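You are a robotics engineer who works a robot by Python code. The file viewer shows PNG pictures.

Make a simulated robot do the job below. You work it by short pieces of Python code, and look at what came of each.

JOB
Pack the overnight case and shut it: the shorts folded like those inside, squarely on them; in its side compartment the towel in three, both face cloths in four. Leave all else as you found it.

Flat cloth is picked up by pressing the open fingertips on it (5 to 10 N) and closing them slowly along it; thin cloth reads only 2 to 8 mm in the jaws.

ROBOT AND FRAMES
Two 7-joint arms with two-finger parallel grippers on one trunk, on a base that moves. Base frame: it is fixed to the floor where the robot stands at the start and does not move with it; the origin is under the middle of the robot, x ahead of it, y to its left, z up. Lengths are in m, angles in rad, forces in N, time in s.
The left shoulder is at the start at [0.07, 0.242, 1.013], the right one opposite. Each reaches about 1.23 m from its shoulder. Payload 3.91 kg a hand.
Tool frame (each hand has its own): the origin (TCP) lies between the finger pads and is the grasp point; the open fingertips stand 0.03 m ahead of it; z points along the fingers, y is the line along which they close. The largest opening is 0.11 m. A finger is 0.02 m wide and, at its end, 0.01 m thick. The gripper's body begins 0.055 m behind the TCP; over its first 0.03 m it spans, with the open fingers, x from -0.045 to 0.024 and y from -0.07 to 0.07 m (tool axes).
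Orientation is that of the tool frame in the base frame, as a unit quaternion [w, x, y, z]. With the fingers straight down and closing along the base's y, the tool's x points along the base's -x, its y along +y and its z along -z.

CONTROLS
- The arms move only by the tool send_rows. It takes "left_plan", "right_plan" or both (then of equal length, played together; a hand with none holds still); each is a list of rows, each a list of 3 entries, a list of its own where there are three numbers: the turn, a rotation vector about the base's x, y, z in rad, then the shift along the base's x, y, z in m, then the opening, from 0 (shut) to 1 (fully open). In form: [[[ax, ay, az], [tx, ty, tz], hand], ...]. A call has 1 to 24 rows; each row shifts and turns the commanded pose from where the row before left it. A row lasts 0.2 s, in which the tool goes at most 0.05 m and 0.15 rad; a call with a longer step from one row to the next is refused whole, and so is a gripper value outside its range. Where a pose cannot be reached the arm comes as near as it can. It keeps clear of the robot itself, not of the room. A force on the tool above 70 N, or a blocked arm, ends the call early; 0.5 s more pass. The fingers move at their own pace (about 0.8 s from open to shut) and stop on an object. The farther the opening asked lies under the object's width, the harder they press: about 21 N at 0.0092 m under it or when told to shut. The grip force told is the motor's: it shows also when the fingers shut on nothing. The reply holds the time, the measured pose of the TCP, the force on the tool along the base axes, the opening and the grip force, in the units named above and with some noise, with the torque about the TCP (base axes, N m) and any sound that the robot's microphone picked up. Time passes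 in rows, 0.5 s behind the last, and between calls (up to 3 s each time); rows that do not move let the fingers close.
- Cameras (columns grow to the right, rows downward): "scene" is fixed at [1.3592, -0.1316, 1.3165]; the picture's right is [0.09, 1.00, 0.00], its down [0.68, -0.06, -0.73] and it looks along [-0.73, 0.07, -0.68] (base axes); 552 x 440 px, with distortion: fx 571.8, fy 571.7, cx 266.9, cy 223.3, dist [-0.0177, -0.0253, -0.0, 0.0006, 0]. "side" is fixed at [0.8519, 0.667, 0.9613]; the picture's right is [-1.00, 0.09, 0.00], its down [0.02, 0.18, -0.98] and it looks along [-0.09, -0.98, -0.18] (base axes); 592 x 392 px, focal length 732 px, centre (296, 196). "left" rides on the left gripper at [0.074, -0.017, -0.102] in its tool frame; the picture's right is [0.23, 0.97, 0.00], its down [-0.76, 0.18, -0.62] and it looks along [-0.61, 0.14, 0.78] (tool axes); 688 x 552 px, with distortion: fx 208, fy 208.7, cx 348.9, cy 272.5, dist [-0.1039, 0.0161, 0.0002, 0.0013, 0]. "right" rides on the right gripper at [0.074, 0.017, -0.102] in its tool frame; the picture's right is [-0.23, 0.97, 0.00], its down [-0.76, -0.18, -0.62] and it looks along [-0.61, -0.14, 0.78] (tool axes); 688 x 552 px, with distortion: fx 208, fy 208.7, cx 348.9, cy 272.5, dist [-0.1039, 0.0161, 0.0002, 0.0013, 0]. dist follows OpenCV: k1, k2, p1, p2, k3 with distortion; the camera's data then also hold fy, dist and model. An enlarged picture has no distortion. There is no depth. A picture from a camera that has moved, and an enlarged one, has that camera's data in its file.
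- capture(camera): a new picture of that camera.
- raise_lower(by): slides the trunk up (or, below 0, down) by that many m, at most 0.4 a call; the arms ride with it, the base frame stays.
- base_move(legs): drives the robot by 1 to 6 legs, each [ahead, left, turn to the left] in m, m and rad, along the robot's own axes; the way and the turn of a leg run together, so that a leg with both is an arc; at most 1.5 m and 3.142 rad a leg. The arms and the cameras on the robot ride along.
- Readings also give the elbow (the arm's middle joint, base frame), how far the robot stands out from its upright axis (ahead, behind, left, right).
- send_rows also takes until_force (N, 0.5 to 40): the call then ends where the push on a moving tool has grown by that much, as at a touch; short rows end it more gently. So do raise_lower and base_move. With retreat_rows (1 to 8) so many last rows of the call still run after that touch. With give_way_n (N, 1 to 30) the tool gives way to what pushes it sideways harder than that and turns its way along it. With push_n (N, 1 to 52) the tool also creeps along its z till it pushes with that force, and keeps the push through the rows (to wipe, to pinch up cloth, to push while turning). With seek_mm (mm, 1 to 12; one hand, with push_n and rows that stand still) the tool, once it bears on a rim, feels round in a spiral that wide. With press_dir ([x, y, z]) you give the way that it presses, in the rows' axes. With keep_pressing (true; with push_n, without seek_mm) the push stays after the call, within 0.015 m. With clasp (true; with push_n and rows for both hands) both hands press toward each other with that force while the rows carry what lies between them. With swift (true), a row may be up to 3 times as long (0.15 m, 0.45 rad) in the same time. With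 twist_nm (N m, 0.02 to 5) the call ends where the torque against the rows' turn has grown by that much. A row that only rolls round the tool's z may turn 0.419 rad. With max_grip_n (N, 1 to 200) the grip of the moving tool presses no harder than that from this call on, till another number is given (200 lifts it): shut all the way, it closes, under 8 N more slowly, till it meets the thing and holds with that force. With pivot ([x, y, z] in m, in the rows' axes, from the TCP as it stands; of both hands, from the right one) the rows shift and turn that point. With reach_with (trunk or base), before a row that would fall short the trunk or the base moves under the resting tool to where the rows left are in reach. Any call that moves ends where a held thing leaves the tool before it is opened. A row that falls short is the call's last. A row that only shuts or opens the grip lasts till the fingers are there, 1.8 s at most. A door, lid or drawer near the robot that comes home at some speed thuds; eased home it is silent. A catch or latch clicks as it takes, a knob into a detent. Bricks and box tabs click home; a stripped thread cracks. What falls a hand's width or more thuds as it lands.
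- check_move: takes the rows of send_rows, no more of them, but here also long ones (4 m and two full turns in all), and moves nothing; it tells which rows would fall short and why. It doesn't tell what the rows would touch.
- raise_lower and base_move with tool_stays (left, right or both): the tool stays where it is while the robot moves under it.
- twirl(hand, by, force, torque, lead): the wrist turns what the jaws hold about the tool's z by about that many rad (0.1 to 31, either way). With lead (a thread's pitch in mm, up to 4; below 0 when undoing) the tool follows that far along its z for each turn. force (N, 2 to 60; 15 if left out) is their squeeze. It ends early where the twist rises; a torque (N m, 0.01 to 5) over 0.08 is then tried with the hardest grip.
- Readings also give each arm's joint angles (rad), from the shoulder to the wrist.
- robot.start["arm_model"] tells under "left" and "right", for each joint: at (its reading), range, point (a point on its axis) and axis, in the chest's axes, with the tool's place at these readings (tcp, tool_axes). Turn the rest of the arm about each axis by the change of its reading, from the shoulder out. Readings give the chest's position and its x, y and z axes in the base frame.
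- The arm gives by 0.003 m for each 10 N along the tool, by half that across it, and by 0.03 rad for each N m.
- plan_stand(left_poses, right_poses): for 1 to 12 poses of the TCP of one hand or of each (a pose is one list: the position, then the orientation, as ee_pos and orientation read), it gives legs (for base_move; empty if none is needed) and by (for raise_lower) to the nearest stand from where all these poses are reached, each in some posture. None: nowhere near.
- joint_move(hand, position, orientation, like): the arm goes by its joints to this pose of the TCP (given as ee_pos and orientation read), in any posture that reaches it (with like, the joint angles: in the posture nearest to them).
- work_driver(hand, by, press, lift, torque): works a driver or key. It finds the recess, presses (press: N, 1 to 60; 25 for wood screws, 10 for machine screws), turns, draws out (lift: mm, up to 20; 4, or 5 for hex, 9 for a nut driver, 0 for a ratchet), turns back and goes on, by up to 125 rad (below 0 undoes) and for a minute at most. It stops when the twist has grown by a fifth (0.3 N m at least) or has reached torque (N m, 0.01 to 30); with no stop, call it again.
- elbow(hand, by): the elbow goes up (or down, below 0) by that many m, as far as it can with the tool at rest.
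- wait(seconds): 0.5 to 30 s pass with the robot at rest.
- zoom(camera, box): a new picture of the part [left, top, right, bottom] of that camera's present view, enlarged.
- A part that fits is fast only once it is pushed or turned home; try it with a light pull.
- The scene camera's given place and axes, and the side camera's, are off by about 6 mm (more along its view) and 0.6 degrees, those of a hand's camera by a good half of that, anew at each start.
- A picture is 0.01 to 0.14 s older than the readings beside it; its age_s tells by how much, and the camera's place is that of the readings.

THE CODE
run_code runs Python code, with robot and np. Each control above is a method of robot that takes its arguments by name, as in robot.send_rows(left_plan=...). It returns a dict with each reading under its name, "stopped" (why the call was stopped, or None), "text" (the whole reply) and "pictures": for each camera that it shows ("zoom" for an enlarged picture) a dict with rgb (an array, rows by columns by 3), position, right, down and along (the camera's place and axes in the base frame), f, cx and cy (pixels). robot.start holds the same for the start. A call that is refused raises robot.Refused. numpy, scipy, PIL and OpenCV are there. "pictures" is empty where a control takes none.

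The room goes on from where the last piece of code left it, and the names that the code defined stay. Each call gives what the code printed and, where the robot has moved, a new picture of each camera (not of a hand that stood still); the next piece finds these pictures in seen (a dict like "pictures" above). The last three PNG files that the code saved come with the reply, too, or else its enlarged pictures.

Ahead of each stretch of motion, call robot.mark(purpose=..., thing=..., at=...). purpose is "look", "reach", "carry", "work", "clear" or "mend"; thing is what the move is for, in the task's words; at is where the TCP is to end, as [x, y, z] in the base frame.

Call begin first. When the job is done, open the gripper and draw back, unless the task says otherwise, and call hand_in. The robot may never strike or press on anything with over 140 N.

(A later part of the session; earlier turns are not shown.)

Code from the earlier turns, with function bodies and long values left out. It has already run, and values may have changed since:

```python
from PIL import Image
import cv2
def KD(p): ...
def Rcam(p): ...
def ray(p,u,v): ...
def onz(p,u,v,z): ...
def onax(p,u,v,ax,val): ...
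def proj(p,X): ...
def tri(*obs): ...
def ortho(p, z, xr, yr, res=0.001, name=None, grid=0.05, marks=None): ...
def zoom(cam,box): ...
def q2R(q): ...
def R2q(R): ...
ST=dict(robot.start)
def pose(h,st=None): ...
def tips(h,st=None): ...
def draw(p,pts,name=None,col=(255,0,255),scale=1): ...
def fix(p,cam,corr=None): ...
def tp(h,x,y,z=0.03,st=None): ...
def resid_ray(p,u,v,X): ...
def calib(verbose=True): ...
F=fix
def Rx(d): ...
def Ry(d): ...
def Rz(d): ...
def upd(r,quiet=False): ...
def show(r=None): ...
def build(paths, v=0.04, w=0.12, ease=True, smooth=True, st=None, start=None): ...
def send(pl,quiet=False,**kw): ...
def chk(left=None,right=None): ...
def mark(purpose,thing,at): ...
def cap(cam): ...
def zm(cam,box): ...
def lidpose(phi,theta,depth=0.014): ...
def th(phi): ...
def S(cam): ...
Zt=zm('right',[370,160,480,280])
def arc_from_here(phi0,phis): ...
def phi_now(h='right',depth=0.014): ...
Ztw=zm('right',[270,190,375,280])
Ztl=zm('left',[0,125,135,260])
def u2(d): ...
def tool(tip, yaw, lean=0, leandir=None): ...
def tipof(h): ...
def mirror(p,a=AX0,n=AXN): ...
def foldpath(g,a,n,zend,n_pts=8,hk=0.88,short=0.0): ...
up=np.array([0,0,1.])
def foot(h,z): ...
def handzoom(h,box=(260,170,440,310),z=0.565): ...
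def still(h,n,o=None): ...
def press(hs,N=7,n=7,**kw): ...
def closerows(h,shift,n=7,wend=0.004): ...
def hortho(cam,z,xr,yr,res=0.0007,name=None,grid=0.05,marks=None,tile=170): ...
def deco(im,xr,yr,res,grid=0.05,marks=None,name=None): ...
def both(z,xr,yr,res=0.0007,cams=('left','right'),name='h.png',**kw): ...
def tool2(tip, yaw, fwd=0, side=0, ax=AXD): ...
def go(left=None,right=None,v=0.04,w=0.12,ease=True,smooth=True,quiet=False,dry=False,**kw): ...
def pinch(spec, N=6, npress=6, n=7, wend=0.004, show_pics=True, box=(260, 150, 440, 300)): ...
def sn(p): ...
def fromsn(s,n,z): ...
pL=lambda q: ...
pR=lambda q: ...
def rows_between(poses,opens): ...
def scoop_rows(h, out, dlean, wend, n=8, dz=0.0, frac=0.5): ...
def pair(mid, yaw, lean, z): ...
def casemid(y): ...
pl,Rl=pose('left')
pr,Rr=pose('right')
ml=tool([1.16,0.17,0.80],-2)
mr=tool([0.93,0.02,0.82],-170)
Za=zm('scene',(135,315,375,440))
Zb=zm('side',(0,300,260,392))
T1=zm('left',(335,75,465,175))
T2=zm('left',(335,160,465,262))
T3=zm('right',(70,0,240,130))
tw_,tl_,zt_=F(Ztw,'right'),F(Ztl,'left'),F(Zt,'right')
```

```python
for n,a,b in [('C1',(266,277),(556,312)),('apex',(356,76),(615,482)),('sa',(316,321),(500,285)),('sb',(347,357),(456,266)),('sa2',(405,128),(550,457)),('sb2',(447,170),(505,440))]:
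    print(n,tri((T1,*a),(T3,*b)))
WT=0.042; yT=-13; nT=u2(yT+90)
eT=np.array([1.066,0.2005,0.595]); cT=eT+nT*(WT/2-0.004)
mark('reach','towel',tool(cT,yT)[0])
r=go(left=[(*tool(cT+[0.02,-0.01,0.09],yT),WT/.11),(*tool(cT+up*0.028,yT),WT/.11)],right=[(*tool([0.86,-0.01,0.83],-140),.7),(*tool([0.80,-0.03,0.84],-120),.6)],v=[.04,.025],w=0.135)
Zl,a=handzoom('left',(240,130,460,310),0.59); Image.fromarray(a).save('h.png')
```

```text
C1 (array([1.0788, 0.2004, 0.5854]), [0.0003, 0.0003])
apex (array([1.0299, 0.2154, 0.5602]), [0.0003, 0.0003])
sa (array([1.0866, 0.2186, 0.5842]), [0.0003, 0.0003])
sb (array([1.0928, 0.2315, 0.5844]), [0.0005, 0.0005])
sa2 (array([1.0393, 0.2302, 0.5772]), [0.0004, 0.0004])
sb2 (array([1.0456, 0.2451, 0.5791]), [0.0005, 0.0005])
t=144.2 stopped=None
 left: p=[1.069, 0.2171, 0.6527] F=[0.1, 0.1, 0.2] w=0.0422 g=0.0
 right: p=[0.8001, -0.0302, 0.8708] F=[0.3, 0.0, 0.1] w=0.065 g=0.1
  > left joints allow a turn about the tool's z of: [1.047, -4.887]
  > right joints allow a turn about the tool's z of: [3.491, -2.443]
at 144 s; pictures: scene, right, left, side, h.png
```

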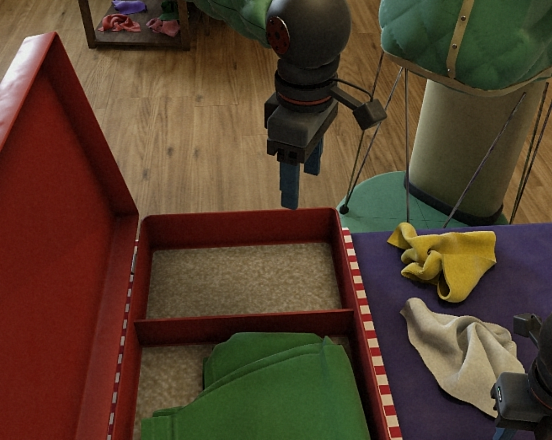

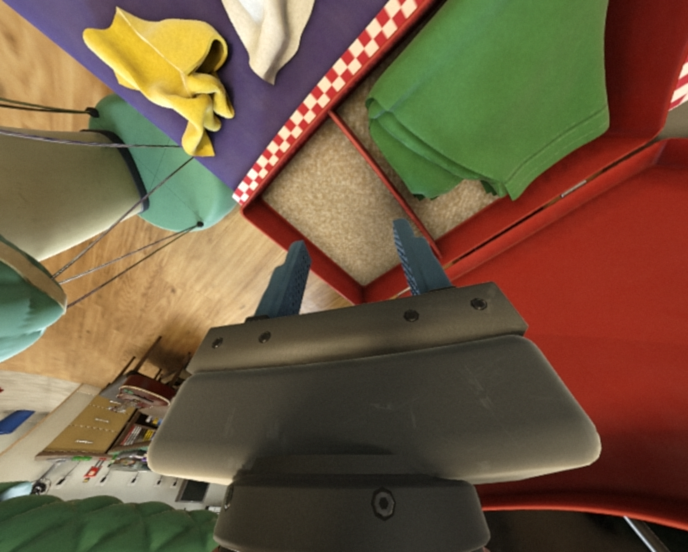

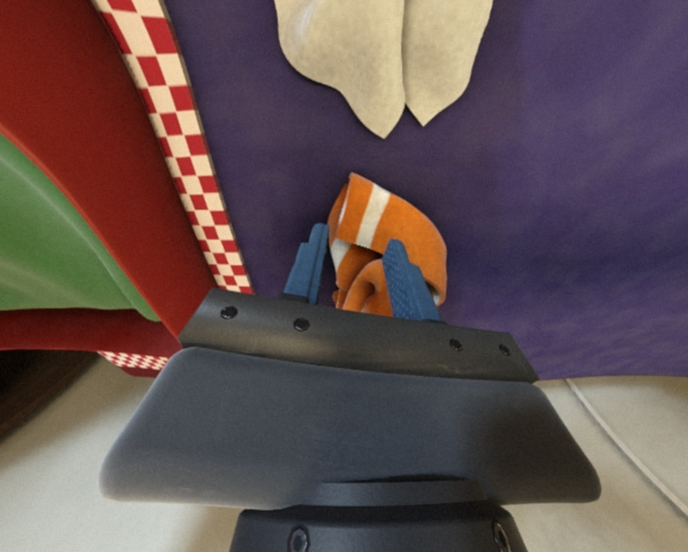

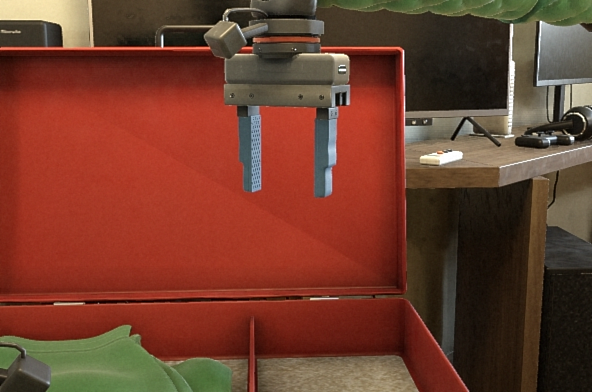

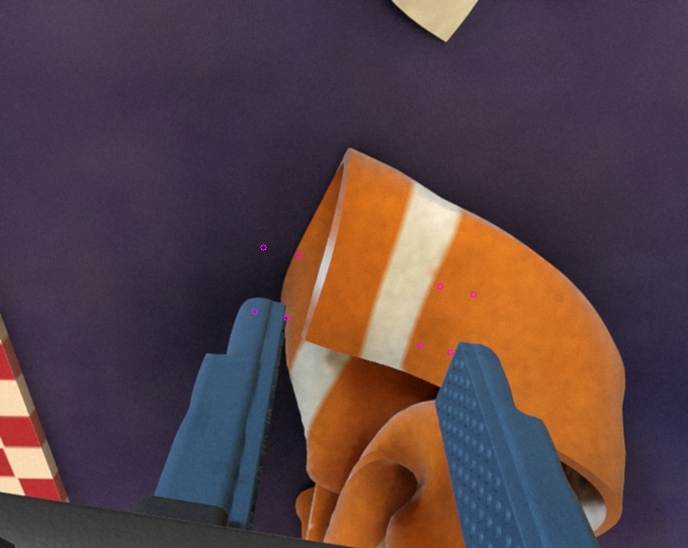

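```python
print(tri((T1,266,277),(T3,556,312),(Zl,306,342)),tri((T1,356,76),(T3,615,482),(Zl,350,149)))
t=tipof('left'); t1=t+nT*0.003+u2(yT)*0.001; t1[2]=0.581
mark('reach','towel',tool(t1,yT)[0])
go(left=[(*tool(t1,yT),None)],v=0.015,quiet=True)
r=press(['left'],4,5)
print(tipof('left'),ST['left_torque'])
Image.fromarray(zm('left',(260,150,440,300))['rgb']).save('h.png')
```

```text
(array([1.0793, 0.1992, 0.5915]), [0.0003, 0.0023, 0.0023]) (array([1.0309, 0.2136, 0.5658]), [0.0011, 0.0015, 0.0014])
t=146.7 stopped=None
 left: p=[1.0709, 0.2201, 0.6068] F=[0.2, -0.7, 1.4] w=0.0422 g=0.0
 right: p=[0.8001, -0.0301, 0.8708] F=[0.2, -0.1, 0.0] w=0.065 g=0.1
  > left joints allow a turn about the tool's z of: [1.047, -4.887]
[1.071  0.2202 0.5768] [0.02, 0.01, 0.0]
at 147 s; pictures: scene, left, side, h.png
```

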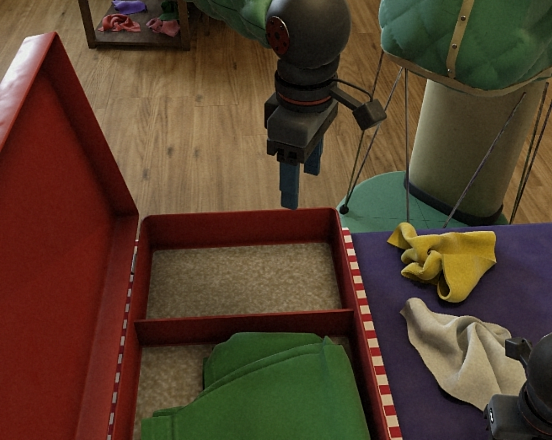

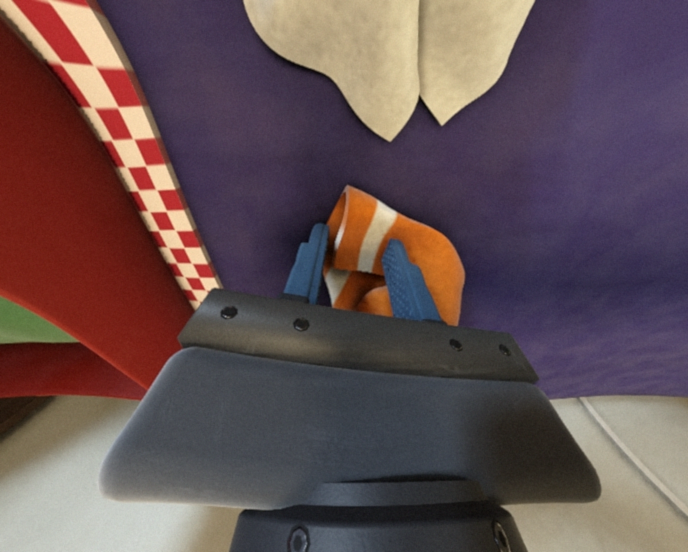

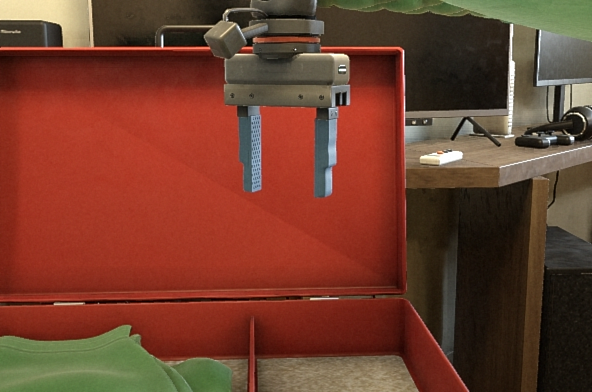

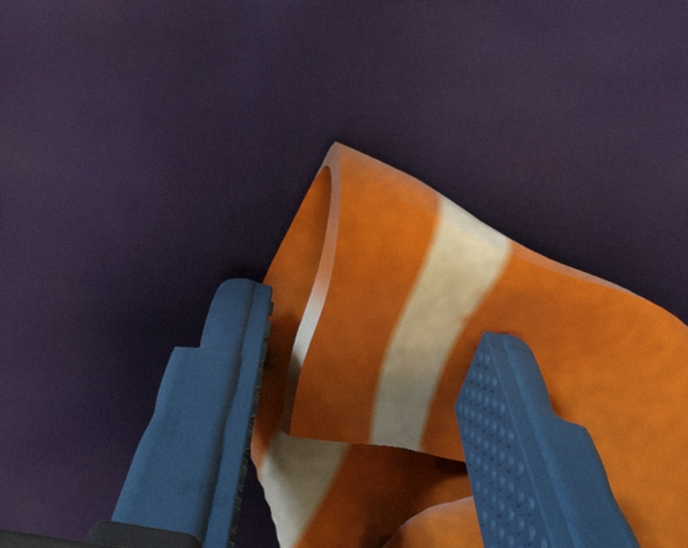

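```python
r=send({'left_plan':closerows('left',-nT*0.014,n=7,wend=0.005)},push_n=3.5)
print(tipof('left'))
Image.fromarray(zm('left',(260,150,440,300))['rgb']).save('h.png')
```

```text
t=153.7 stopped=None
 left: p=[1.068, 0.2069, 0.6043] F=[0.2, 1.7, 3.3] w=0.0074 g=6.4
 right: p=[0.8, -0.0301, 0.8709] F=[0.3, 0.1, 0.0] w=0.065 g=0.1
  > left joints allow a turn about the tool's z of: [1.047, -4.887]
[1.0682 0.2069 0.5743]
at 154 s; pictures: scene, left, side, h.png
```

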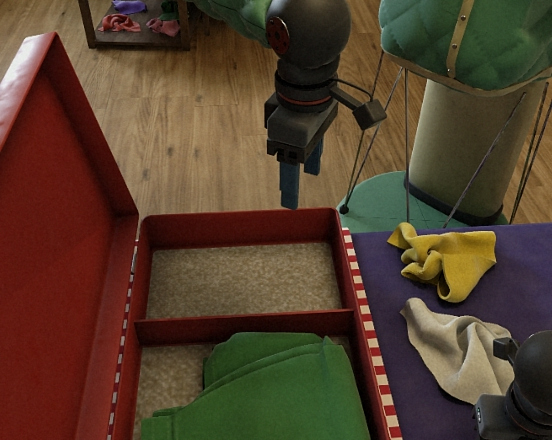

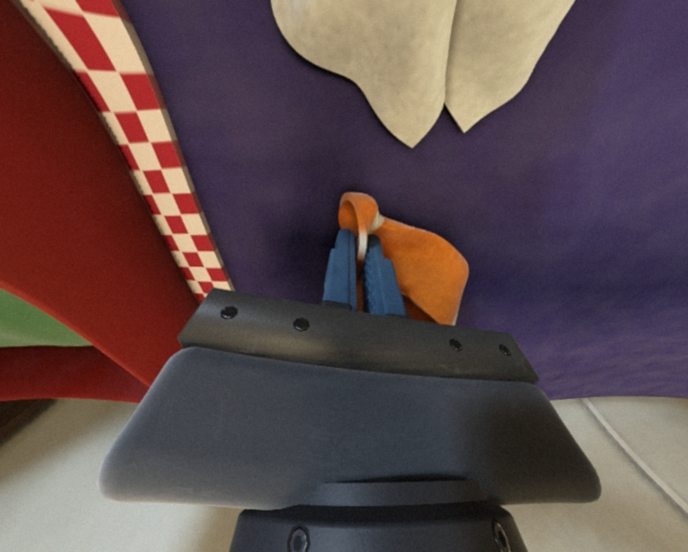

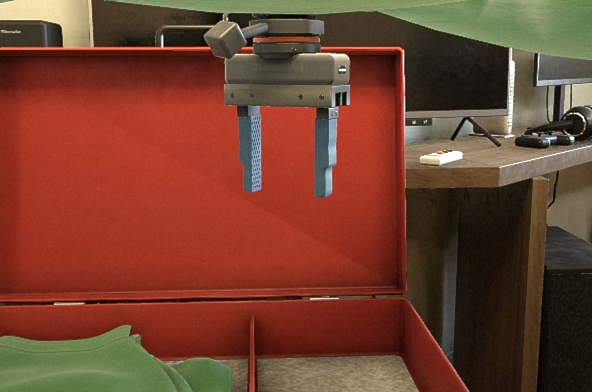

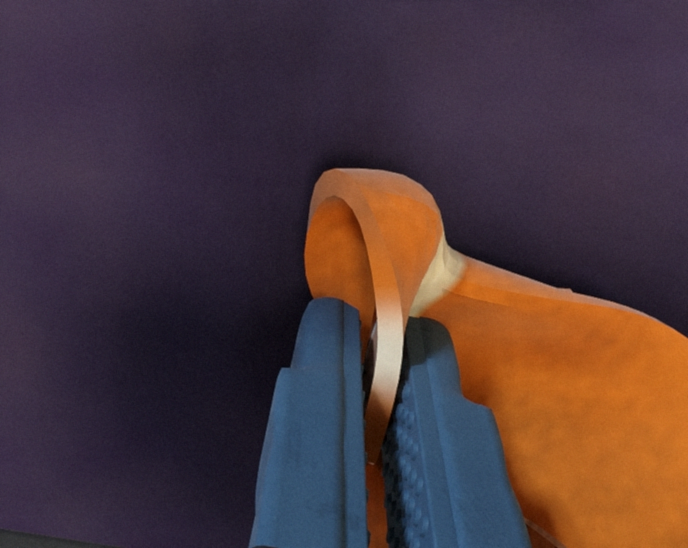

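```python
t=tipof('left')
mark('carry','towel',tool([0.83,0.16,1.18],40)[0])
r=go(left=[(*tool(t+up*0.015,yT),0),(*tool([1.085,0.225,0.72],yT),0),(*tool([1.10,0.24,0.95],0),0),(*tool([0.99,0.21,1.13],20),0),(*tool([0.83,0.16,1.18],40),0)],
     right=[(*tool([0.80,-0.03,0.841],-120),.6),(*tool([0.79,-0.03,0.845],-118,15,242),.55),(*tool([0.77,-0.025,0.87],-114,45,246),.5),(*tool([0.75,-0.02,0.89],-110,70,250),.45),(*tool([0.74,-0.02,0.90],-110,82,250),.45)],v=[.008,.035,.045,.045,.04])
print(ST['left_elbow'],ST['right_elbow'])
```

```text
t=158.7 stopped=None
 left: p=[0.8304, 0.16, 1.2086] F=[0.3, -0.1, -0.6] w=0.0067 g=5.0
 right: p=[0.7306, -0.0478, 0.904] F=[2.0, 1.6, 0.4] w=0.049 g=0.1
  > left joints allow a turn about the tool's z of: [2.443, -3.84]
  > right joints allow a turn about the tool's z of: [5.236, -2.094]
[0.932, 0.634, 1.262] [0.186, -0.267, 0.784]
at 159 s; pictures: scene, right, left, side
```

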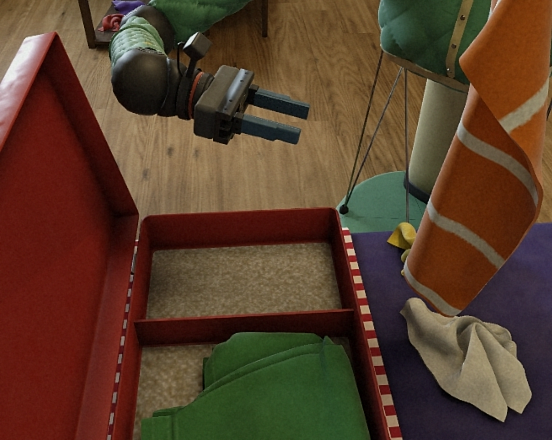

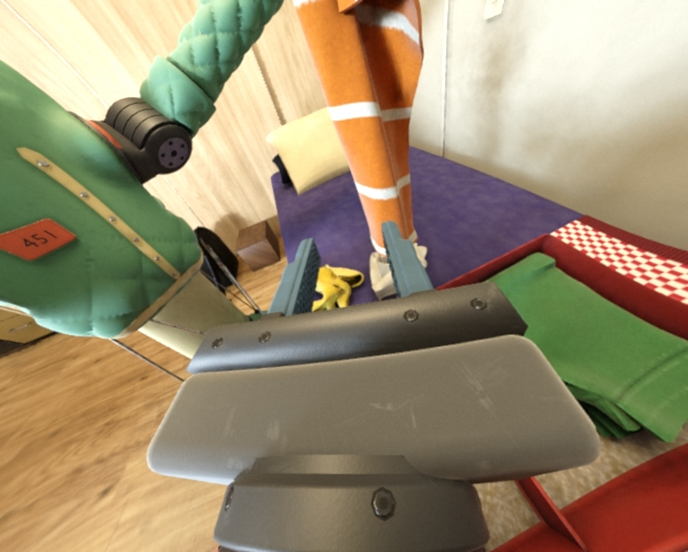

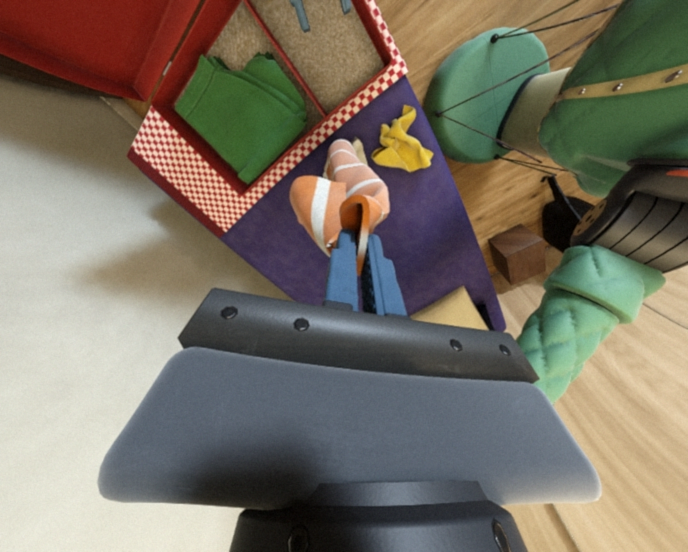

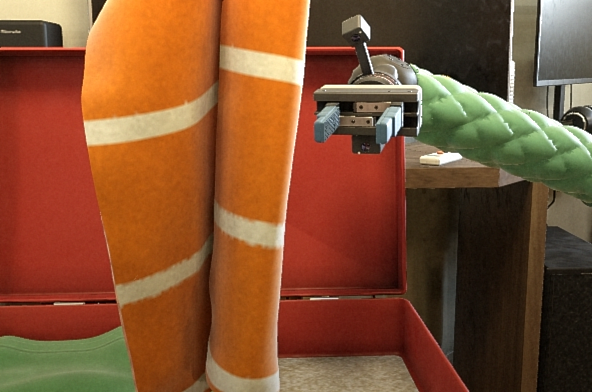

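```python
U1=zm('left',(275,130,415,290)); U2=zm('right',(280,0,440,130)); U3=zm('scene',(390,0,552,330))
Image.fromarray(U1['rgb']).save('h.png');Image.fromarray(U2['rgb']).save('h2.png');Image.fromarray(cv2.resize(U3['rgb'],None,fx=2,fy=2,interpolation=cv2.INTER_CUBIC)).save('h3.png')
```

```text
at 162 s; pictures: h.png, h2.png, h3.png
```

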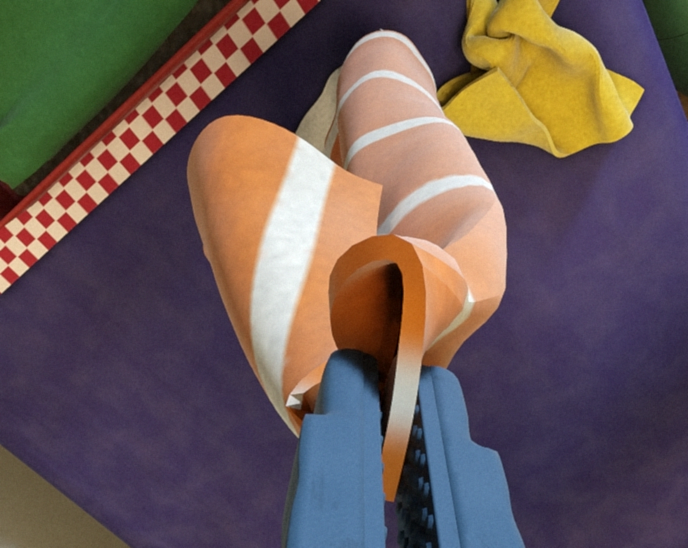

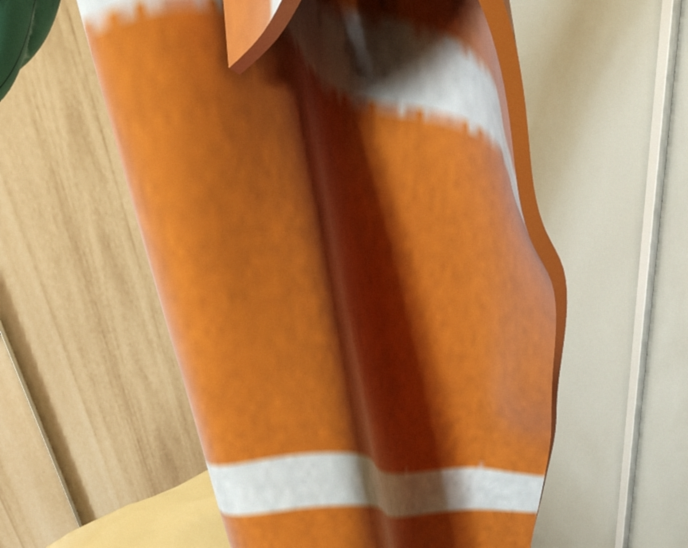

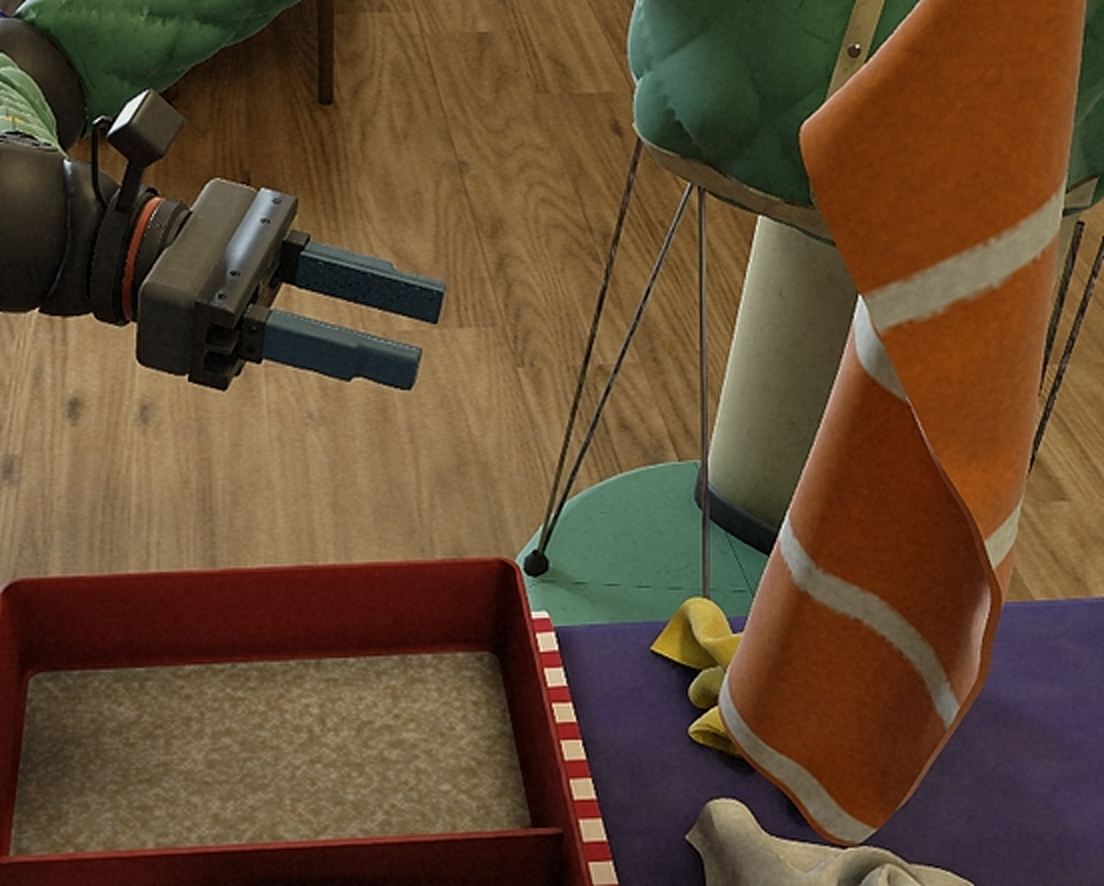

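```python
print('C2',tri((U1,382,185),(U2,230,70)))
sd6,sc6,rt6,lf6=cap('side'),cap('scene'),cap('right'),cap('left')
print('bulge',tri((U1,215,118),(U3,800/2,133/2)), tri((U1,190,165),(U3,800/2,133/2)))
print('bottom',tri((U3,850/2,845/2),(rt6,390,262)))
U4=zm('side',(70,0,330,120)); U5=zm('right',(300,0,400,60)); U6=zm('left',(285,165,375,255))
Image.fromarray(U4['rgb']).save('h.png');Image.fromarray(U5['rgb']).save('h2.png');Image.fromarray(U6['rgb']).save('h3.png')
```

```text
C2 (array([0.8229, 0.1511, 1.0437]), [0.0012, 0.0012])
bulge (array([0.8525, 0.0971, 1.0539]), [0.0014, 0.0014]) (array([0.8657, 0.0971, 1.0605]), [0.0068, 0.0068])
bottom (array([0.8664, 0.2049, 0.6238]), [0.0088, 0.0088])
at 166 s; pictures: h.png, h2.png, h3.png
```

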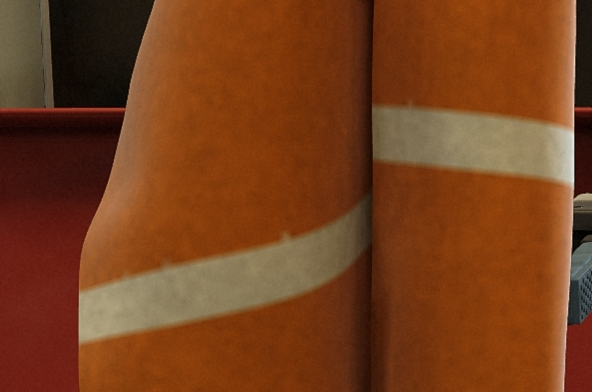

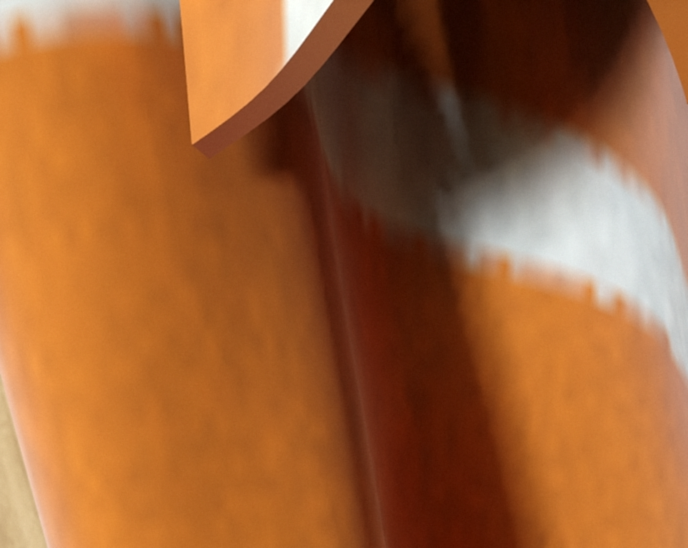

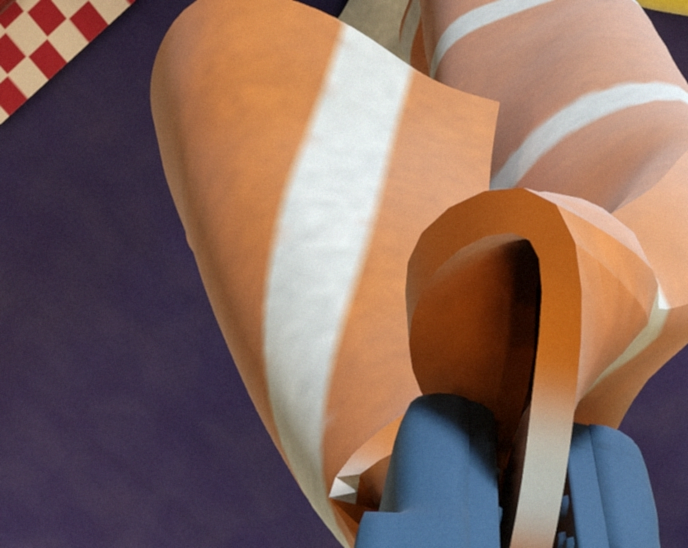

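```python
print('C2',tri((U6,498,103),(U5,194,145)))
print('stripe near edge',tri((U6,411,66),(U5,285,62)))
print('stripe far edge',tri((U6,343,25),(U5,333,0)))
for z in (1.01,1.03,1.05):
    print(z,'2nd stripe from left cam',[onz(U1,u,v,z)[:2] for u,v in((385,228),(420,197),(460,183),(492,185))])
    print(z,'from right cam',[onz(U2,u,v,z)[:2] for u,v in((85,15),(150,5),(215,0),(300,25),(400,70),(490,120))])
# short edge
print('short edge ray',[onz(U6,491,188,z) for z in(1.07,1.08,1.09)],[onz(U5,180,0,z) for z in(1.05,1.06,1.07)])
```

```text
C2 (array([0.823 , 0.1515, 1.0444]), [0.0002, 0.0002])
stripe near edge (array([0.8325, 0.1351, 1.0458]), [0.0, 0.0])
stripe far edge (array([0.8368, 0.1218, 1.0471]), [0.0017, 0.0017])
1.01 2nd stripe from left cam [array([0.835 , 0.1736]), array([0.8158, 0.1721]), array([0.7994, 0.1776]), array([0.7892, 0.1862])]
1.01 from right cam [array([ 0.7346, -0.0698]), array([ 0.7393, -0.0683]), array([ 0.7446, -0.0659]), array([ 0.7551, -0.0553]), array([ 0.7776, -0.0296]), array([0.8269, 0.0297])]
1.03 2nd stripe from left cam [array([0.8319, 0.1684]), array([0.814, 0.167]), array([0.7988, 0.1721]), array([0.7892, 0.1802])]
1.03 from right cam [array([0.7572, 0.0223]), array([0.7679, 0.0257]), array([0.78  , 0.0312]), array([0.8041, 0.0554]), array([0.8554, 0.1141]), array([0.9679, 0.2494])]
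1.05 2nd stripe from left cam [array([0.8289, 0.1632]), array([0.8123, 0.1619]), array([0.7981, 0.1666]), array([0.7892, 0.1741])]
1.05 from right cam [array([0.7798, 0.1144]), array([0.7965, 0.1196]), array([0.8154, 0.1283]), array([0.853, 0.166]), array([0.9331, 0.2577]), array([1.1088, 0.4691])]
short edge ray [array([0.8297, 0.1578, 1.07  ]), array([0.828 , 0.1552, 1.08  ]), array([0.8264, 0.1526, 1.09  ])] [array([0.8143, 0.1223, 1.05  ]), array([0.8319, 0.1697, 1.06  ]), array([0.8494, 0.2172, 1.07  ])]
at 166 s; pictures: none, as the robot has not moved
```

```python
tL=tipof('left')
def level(tip,head,lean=88): return tool(tip,head-180,lean,head+180)
mark('reach','second corner of the towel',level([0.818,0.072,1.052],63)[0])
r=go(left=[(*tool(tL,85),0),(*tool(tL,130),0)],right=[(*level([0.76,0.0,1.0],67,86),.4),(*level([0.812,0.062,1.052],63),.34)],v=.035,w=0.13)
print(ST['left_elbow'],ST['right_elbow'])
```

```text
t=169.9 stopped=None
 left: p=[0.8301, 0.1597, 1.2092] F=[0.4, -0.1, -0.4] w=0.0066 g=5.7
 right: p=[0.7983, 0.035, 1.0529] F=[1.8, 1.4, 0.4] w=0.039 g=0.2
  > left joints allow a turn about the tool's z of: [4.014, -2.269]
  > right joints allow a turn about the tool's z of: [5.236, -2.269]
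[0.897, 0.653, 1.311] [0.276, -0.268, 0.848]
at 170 s; pictures: scene, right, left, side
```

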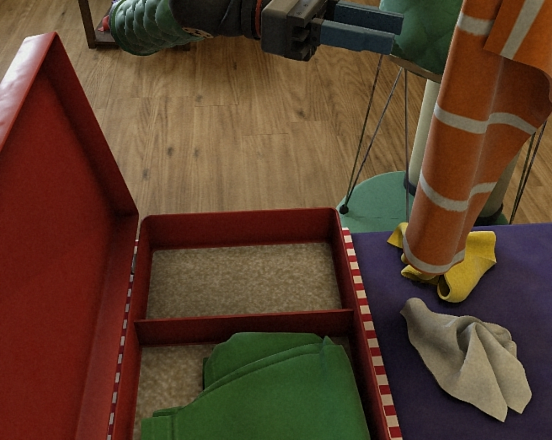

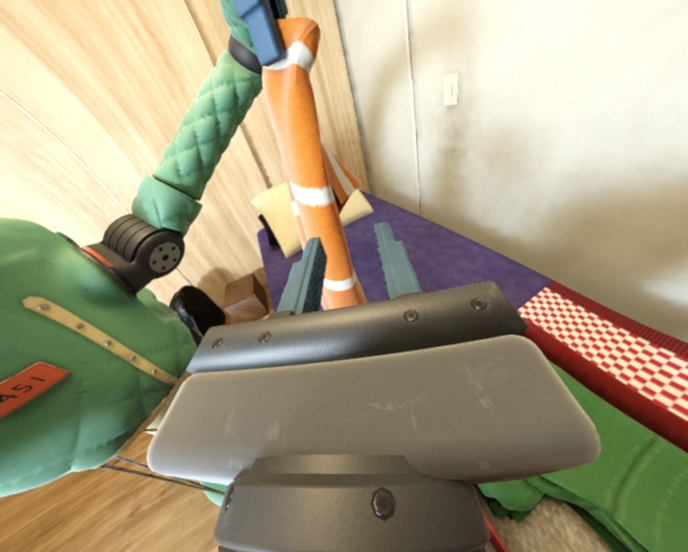

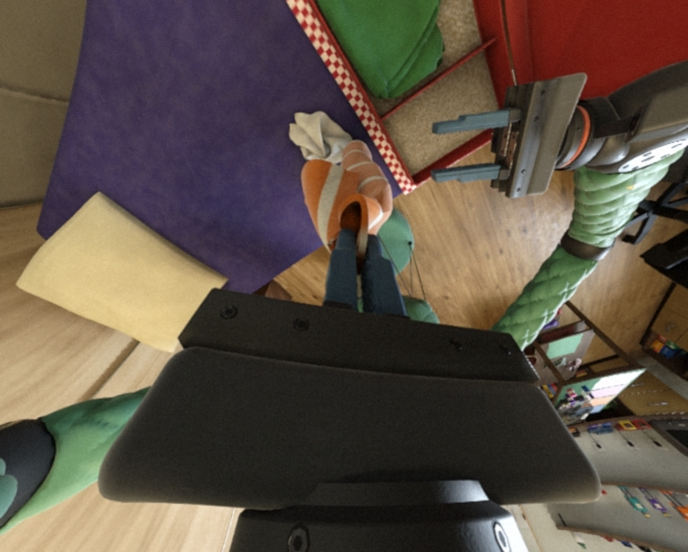

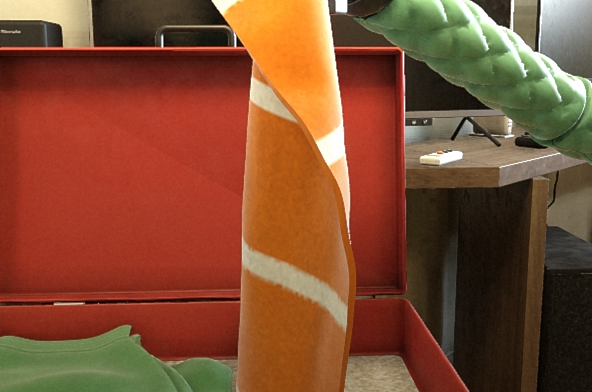

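```python
V1=zm('left',(285,130,405,260)); V2=zm('right',(260,110,410,260)); V3=zm('scene',(430,0,552,110))
Image.fromarray(V1['rgb']).save('h.png');Image.fromarray(V2['rgb']).save('h2.png');Image.fromarray(V3['rgb']).save('h3.png')
```

```text
at 173 s; pictures: h.png, h2.png, h3.png
```

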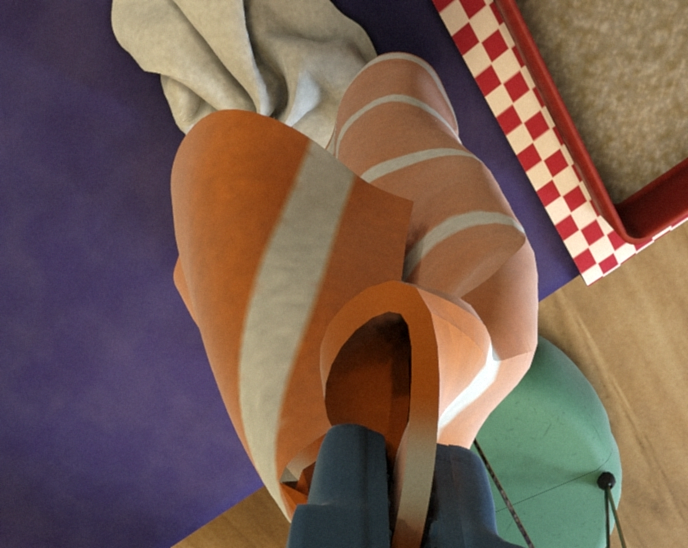

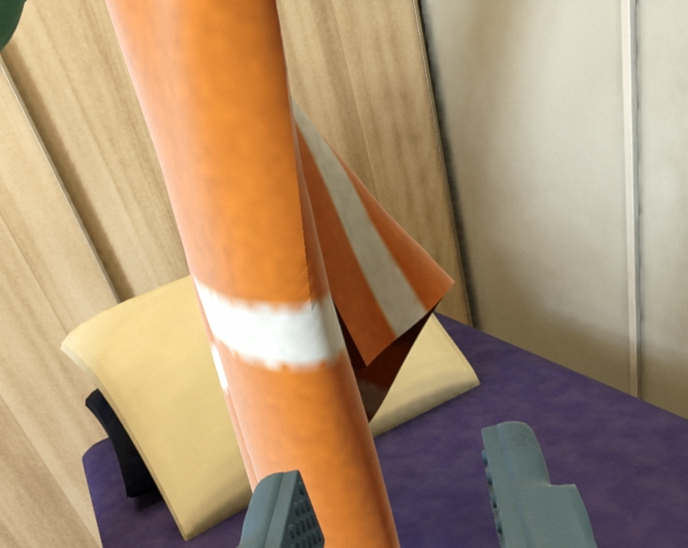

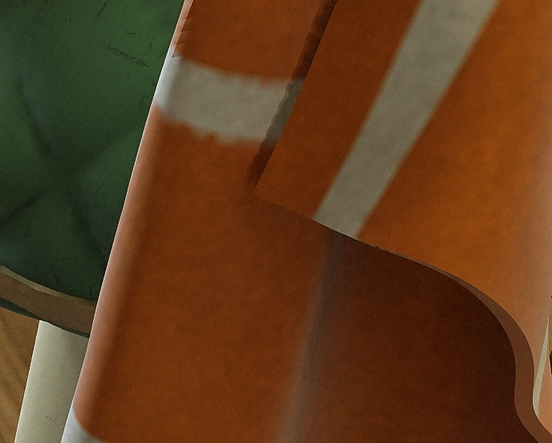

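```python
c2=tri((V1,413,203),(V2,368,366),(V3,256,193)); print('C2',c2)
print('s1',tri((V1,356,176),(V2,397,336),(V3,313,219)))
print('s2',tri((V1,311,141),(V2,425,311),(V3,357,239)))
print('short edge upper',tri((V1,402,282),(V3,300,80)),tri((V2,335,300),(V3,300,80)))
for z in(1.04,1.05,1.06): print(z,[onz(V1,u,v,z)[:2] for u,v in((408,275),(440,228),(480,214),(520,228))],[onz(V2,u,v,z)[:2] for u,v in((200,300),(270,335),(340,330))])
print('roll right side',tri((V2,338,325),(V3,270,110)),tri((V2,290,335),(V3,165,85)))
```

```text
C2 (array([0.841 , 0.1417, 1.0471]), [0.0006, 0.0007, 0.0004])
s1 (array([0.8571, 0.1506, 1.0481]), [0.0007, 0.0005, 0.0006])
s2 (array([0.8717, 0.1553, 1.0501]), [0.0003, 0.0004, 0.0006])
short edge upper (array([0.8299, 0.1528, 1.0715]), [0.0019, 0.0019]) (array([0.8374, 0.1459, 1.0717]), [0.0035, 0.0035])
1.04 [array([0.8228, 0.1563]), array([0.8284, 0.1403]), array([0.8244, 0.1283]), array([0.8135, 0.1206])] [array([0.8263, 0.3235]), array([0.8339, 0.2286]), array([0.8552, 0.2011])]
1.05 [array([0.8255, 0.1549]), array([0.8309, 0.1395]), array([0.827, 0.128]), array([0.8165, 0.1206])] [array([0.8201, 0.2816]), array([0.827, 0.197]), array([0.846 , 0.1724])]
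1.06 [array([0.8282, 0.1536]), array([0.8334, 0.1388]), array([0.8296, 0.1277]), array([0.8196, 0.1205])] [array([0.814 , 0.2397]), array([0.82  , 0.1653]), array([0.8367, 0.1437])]
roll right side (array([0.8351, 0.1416, 1.0646]), [0.0021, 0.0021]) (array([0.8166, 0.1222, 1.0688]), [0.0027, 0.0027])
at 173 s; pictures: none, as the robot has not moved
```

```python
C2=c2[0]; H=63; a_=u2(H); l_=u2(H+90); WG=0.038
def rel(al,lat,z): q=C2+a_*al+l_*(lat-WG/2); q[2]=z; return q
mark('reach','second corner of the towel',level(rel(0.026,0.008,1.060),H)[0])
r=go(right=[(*level(rel(-0.05,-0.013,1.056),H),WG/.11),(*level(rel(-0.012,-0.010,1.058),H),WG/.11),(*level(rel(-0.008,0.010,1.058),H),WG/.11)],v=[.025,.018,.008])
V1=zm('left',(285,120,425,260)); V2=zm('right',(280,150,420,290)); V3=zm('scene',(430,0,552,110))
Image.fromarray(np.hstack([V1['rgb'],V2['rgb']])).save('h.png');Image.fromarray(V3['rgb']).save('h3.png')
```

```text
t=175.4 stopped=None
 left: p=[0.8305, 0.16, 1.209] F=[0.2, 0.2, -0.5] w=0.0066 g=5.5
 right: p=[0.8317, 0.1045, 1.0585] F=[2.4, 1.4, 0.7] w=0.039 g=0.1
  > right joints allow a turn about the tool's z of: [5.411, -2.443]
at 176 s; pictures: scene, right, side, h.png, h3.png
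```

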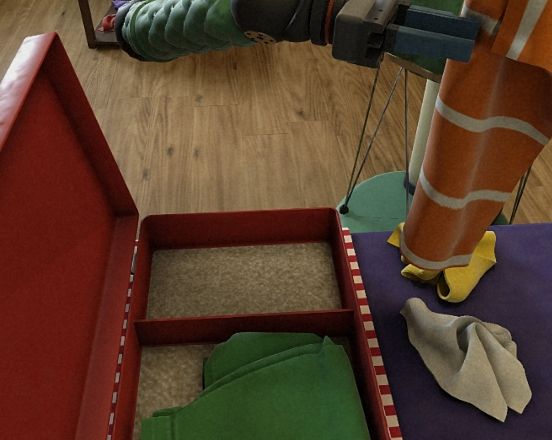

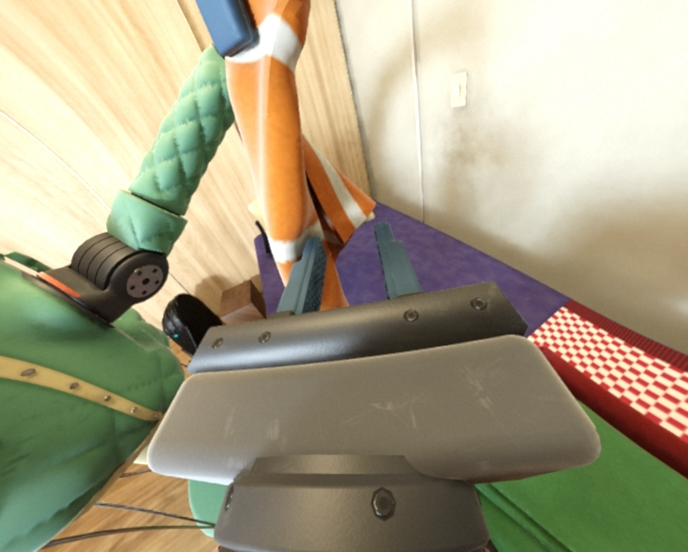

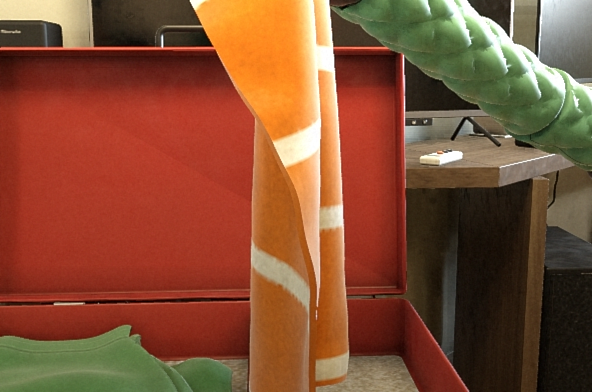

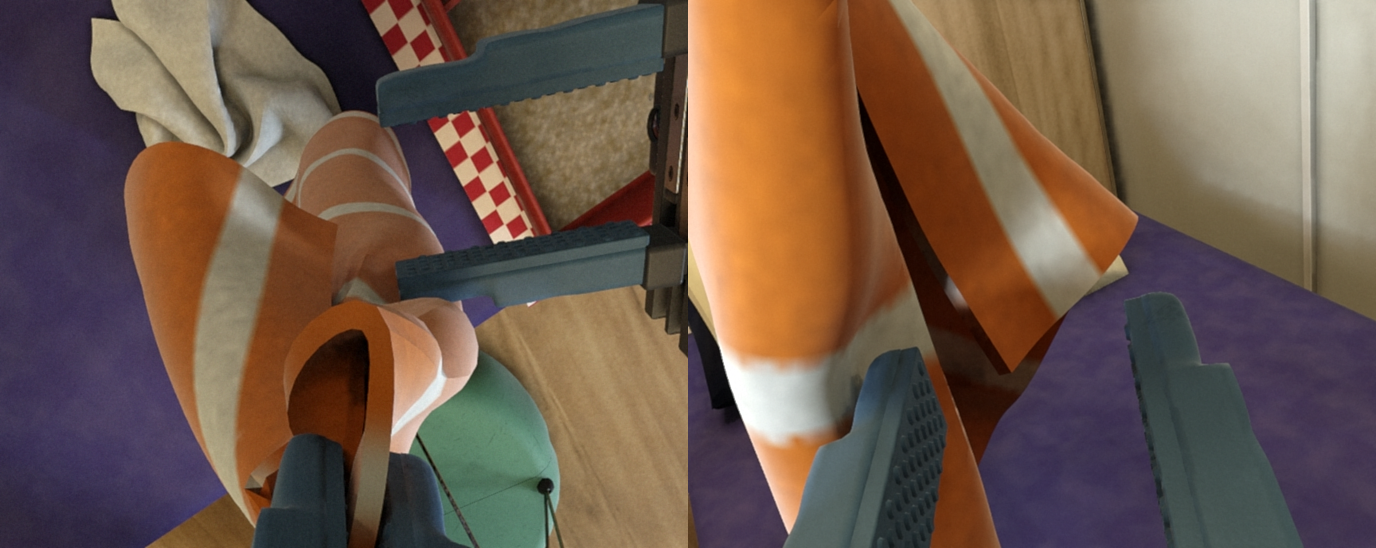

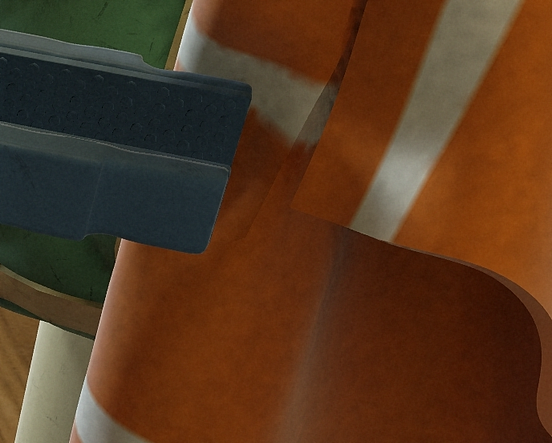

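```python
c2=tri((V1,336,223),(V2,1007-688,371),(V3,292,210)); print('C2',c2,tipof('right'))
C2=c2[0]
r=go(right=[(*level(rel(0.010,0.006,1.059),H),WG/.11),(*level(rel(0.030,0.002,1.060),H-3),WG/.11)],v=.012)
V1=zm('left',(275,120,415,260)); V2=zm('right',(280,150,420,290)); V3=zm('scene',(430,0,552,110))
Image.fromarray(np.hstack([V1['rgb'],V2['rgb']])).save('h.png');Image.fromarray(V3['rgb']).save('h3.png')
```

```text
C2 (array([0.8479, 0.1493, 1.0463]), [0.0008, 0.0012, 0.0008]) [0.8453 0.1312 1.0575]
t=180.7 stopped=None
 left: p=[0.8302, 0.16, 1.2091] F=[0.4, 0.2, -0.5] w=0.0067 g=5.2
 right: p=[0.8612, 0.1421, 1.0614] F=[2.2, 1.4, 0.6] w=0.039 g=0.0
  > right joints allow a turn about the tool's z of: [5.411, -2.443]
at 181 s; pictures: scene, right, side, h.png, h3.png
```

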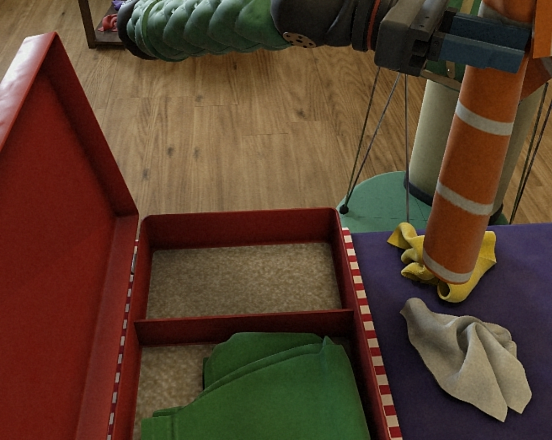

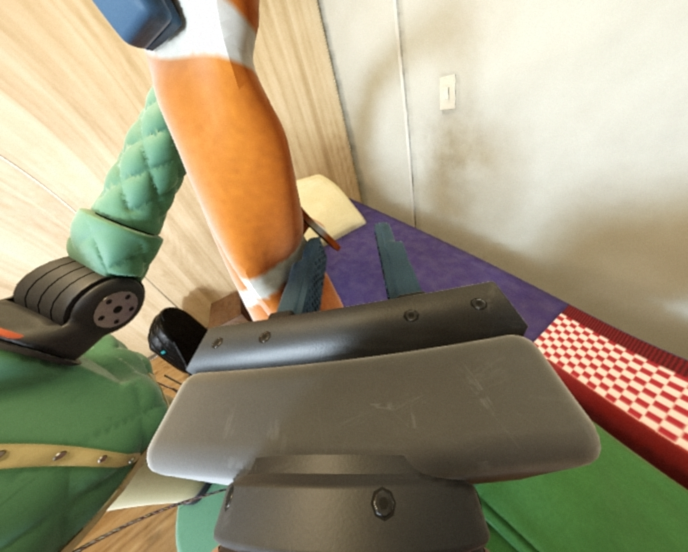

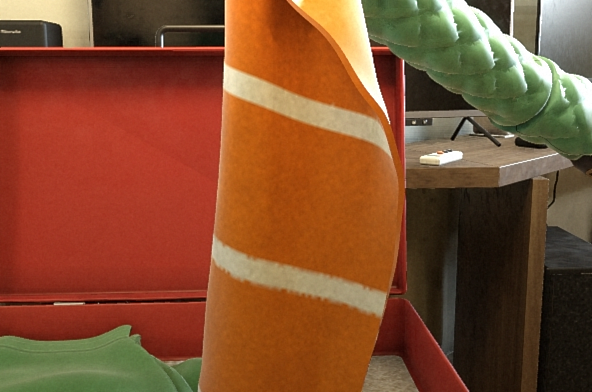

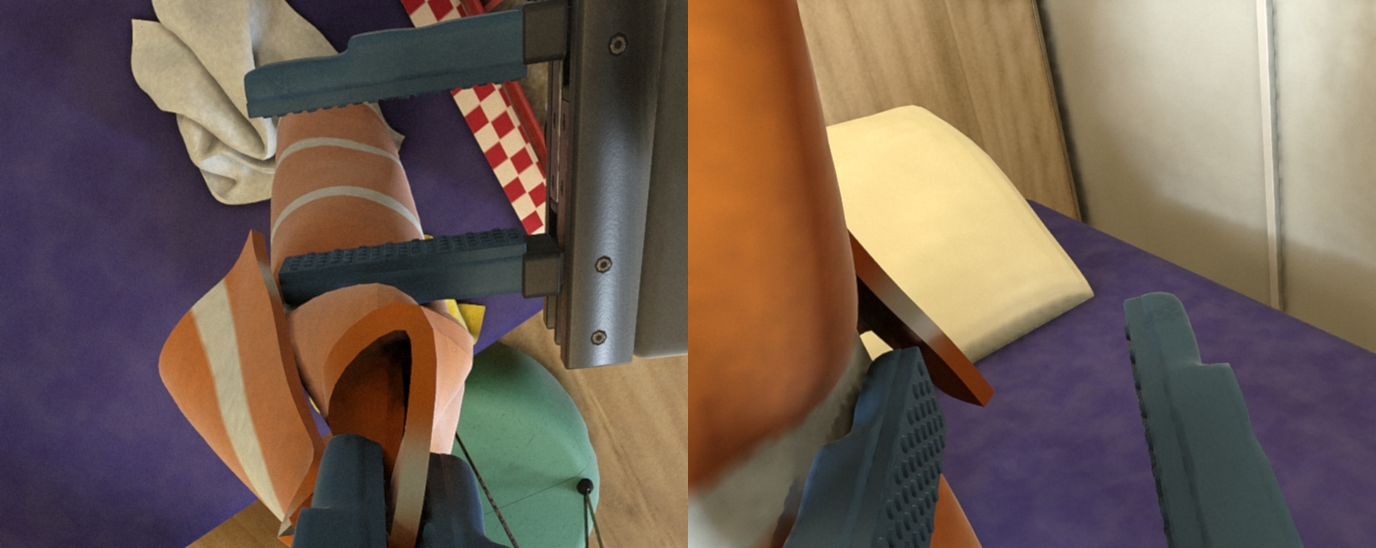

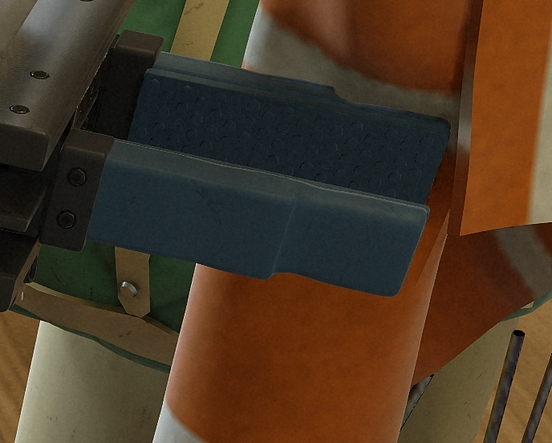

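```python
c2=tri((V1,256,232),(V2,988-688,398),(V3,455,232)); print('C2',c2)
def intool(h,X):
    p,R=pose(h); return R.T@(X-p)
print(intool('right',c2[0]), intool('right',tri((V2,880-688,270),(V3,468,100))[0]))
tL=tipof('left'); tR=tipof('right')
r=go(left=[(*tool(tL-u2(60)*0.004,102),0)],right=[(*level(tR+u2(60)*0.008+up*-0.004,60),None)],v=.004,w=0.06)
V1=zm('left',(275,120,415,260)); V2=zm('right',(280,150,420,290)); V3=zm('scene',(430,0,552,110))
Image.fromarray(np.hstack([V1['rgb'],V2['rgb']])).save('h.png');Image.fromarray(V3['rgb']).save('h3.png')
```

```text
C2 (array([0.8705, 0.1805, 1.0497]), [0.0003, 0.0002, 0.0002])
[-0.0103 -0.011   0.0384] [ 0.0218 -0.0201  0.0314]
t=186.9 stopped=None
 left: p=[0.828, 0.1565, 1.2095] F=[0.3, 0.0, -0.5] w=0.0066 g=4.8
 right: p=[0.865, 0.149, 1.0582] F=[2.5, 1.5, 0.6] w=0.039 g=0.1
  > left joints allow a turn about the tool's z of: [3.491, -2.793]
  > right joints allow a turn about the tool's z of: [5.411, -2.443]
at 187 s; pictures: scene, right, left, side, h.png, h3.png
```

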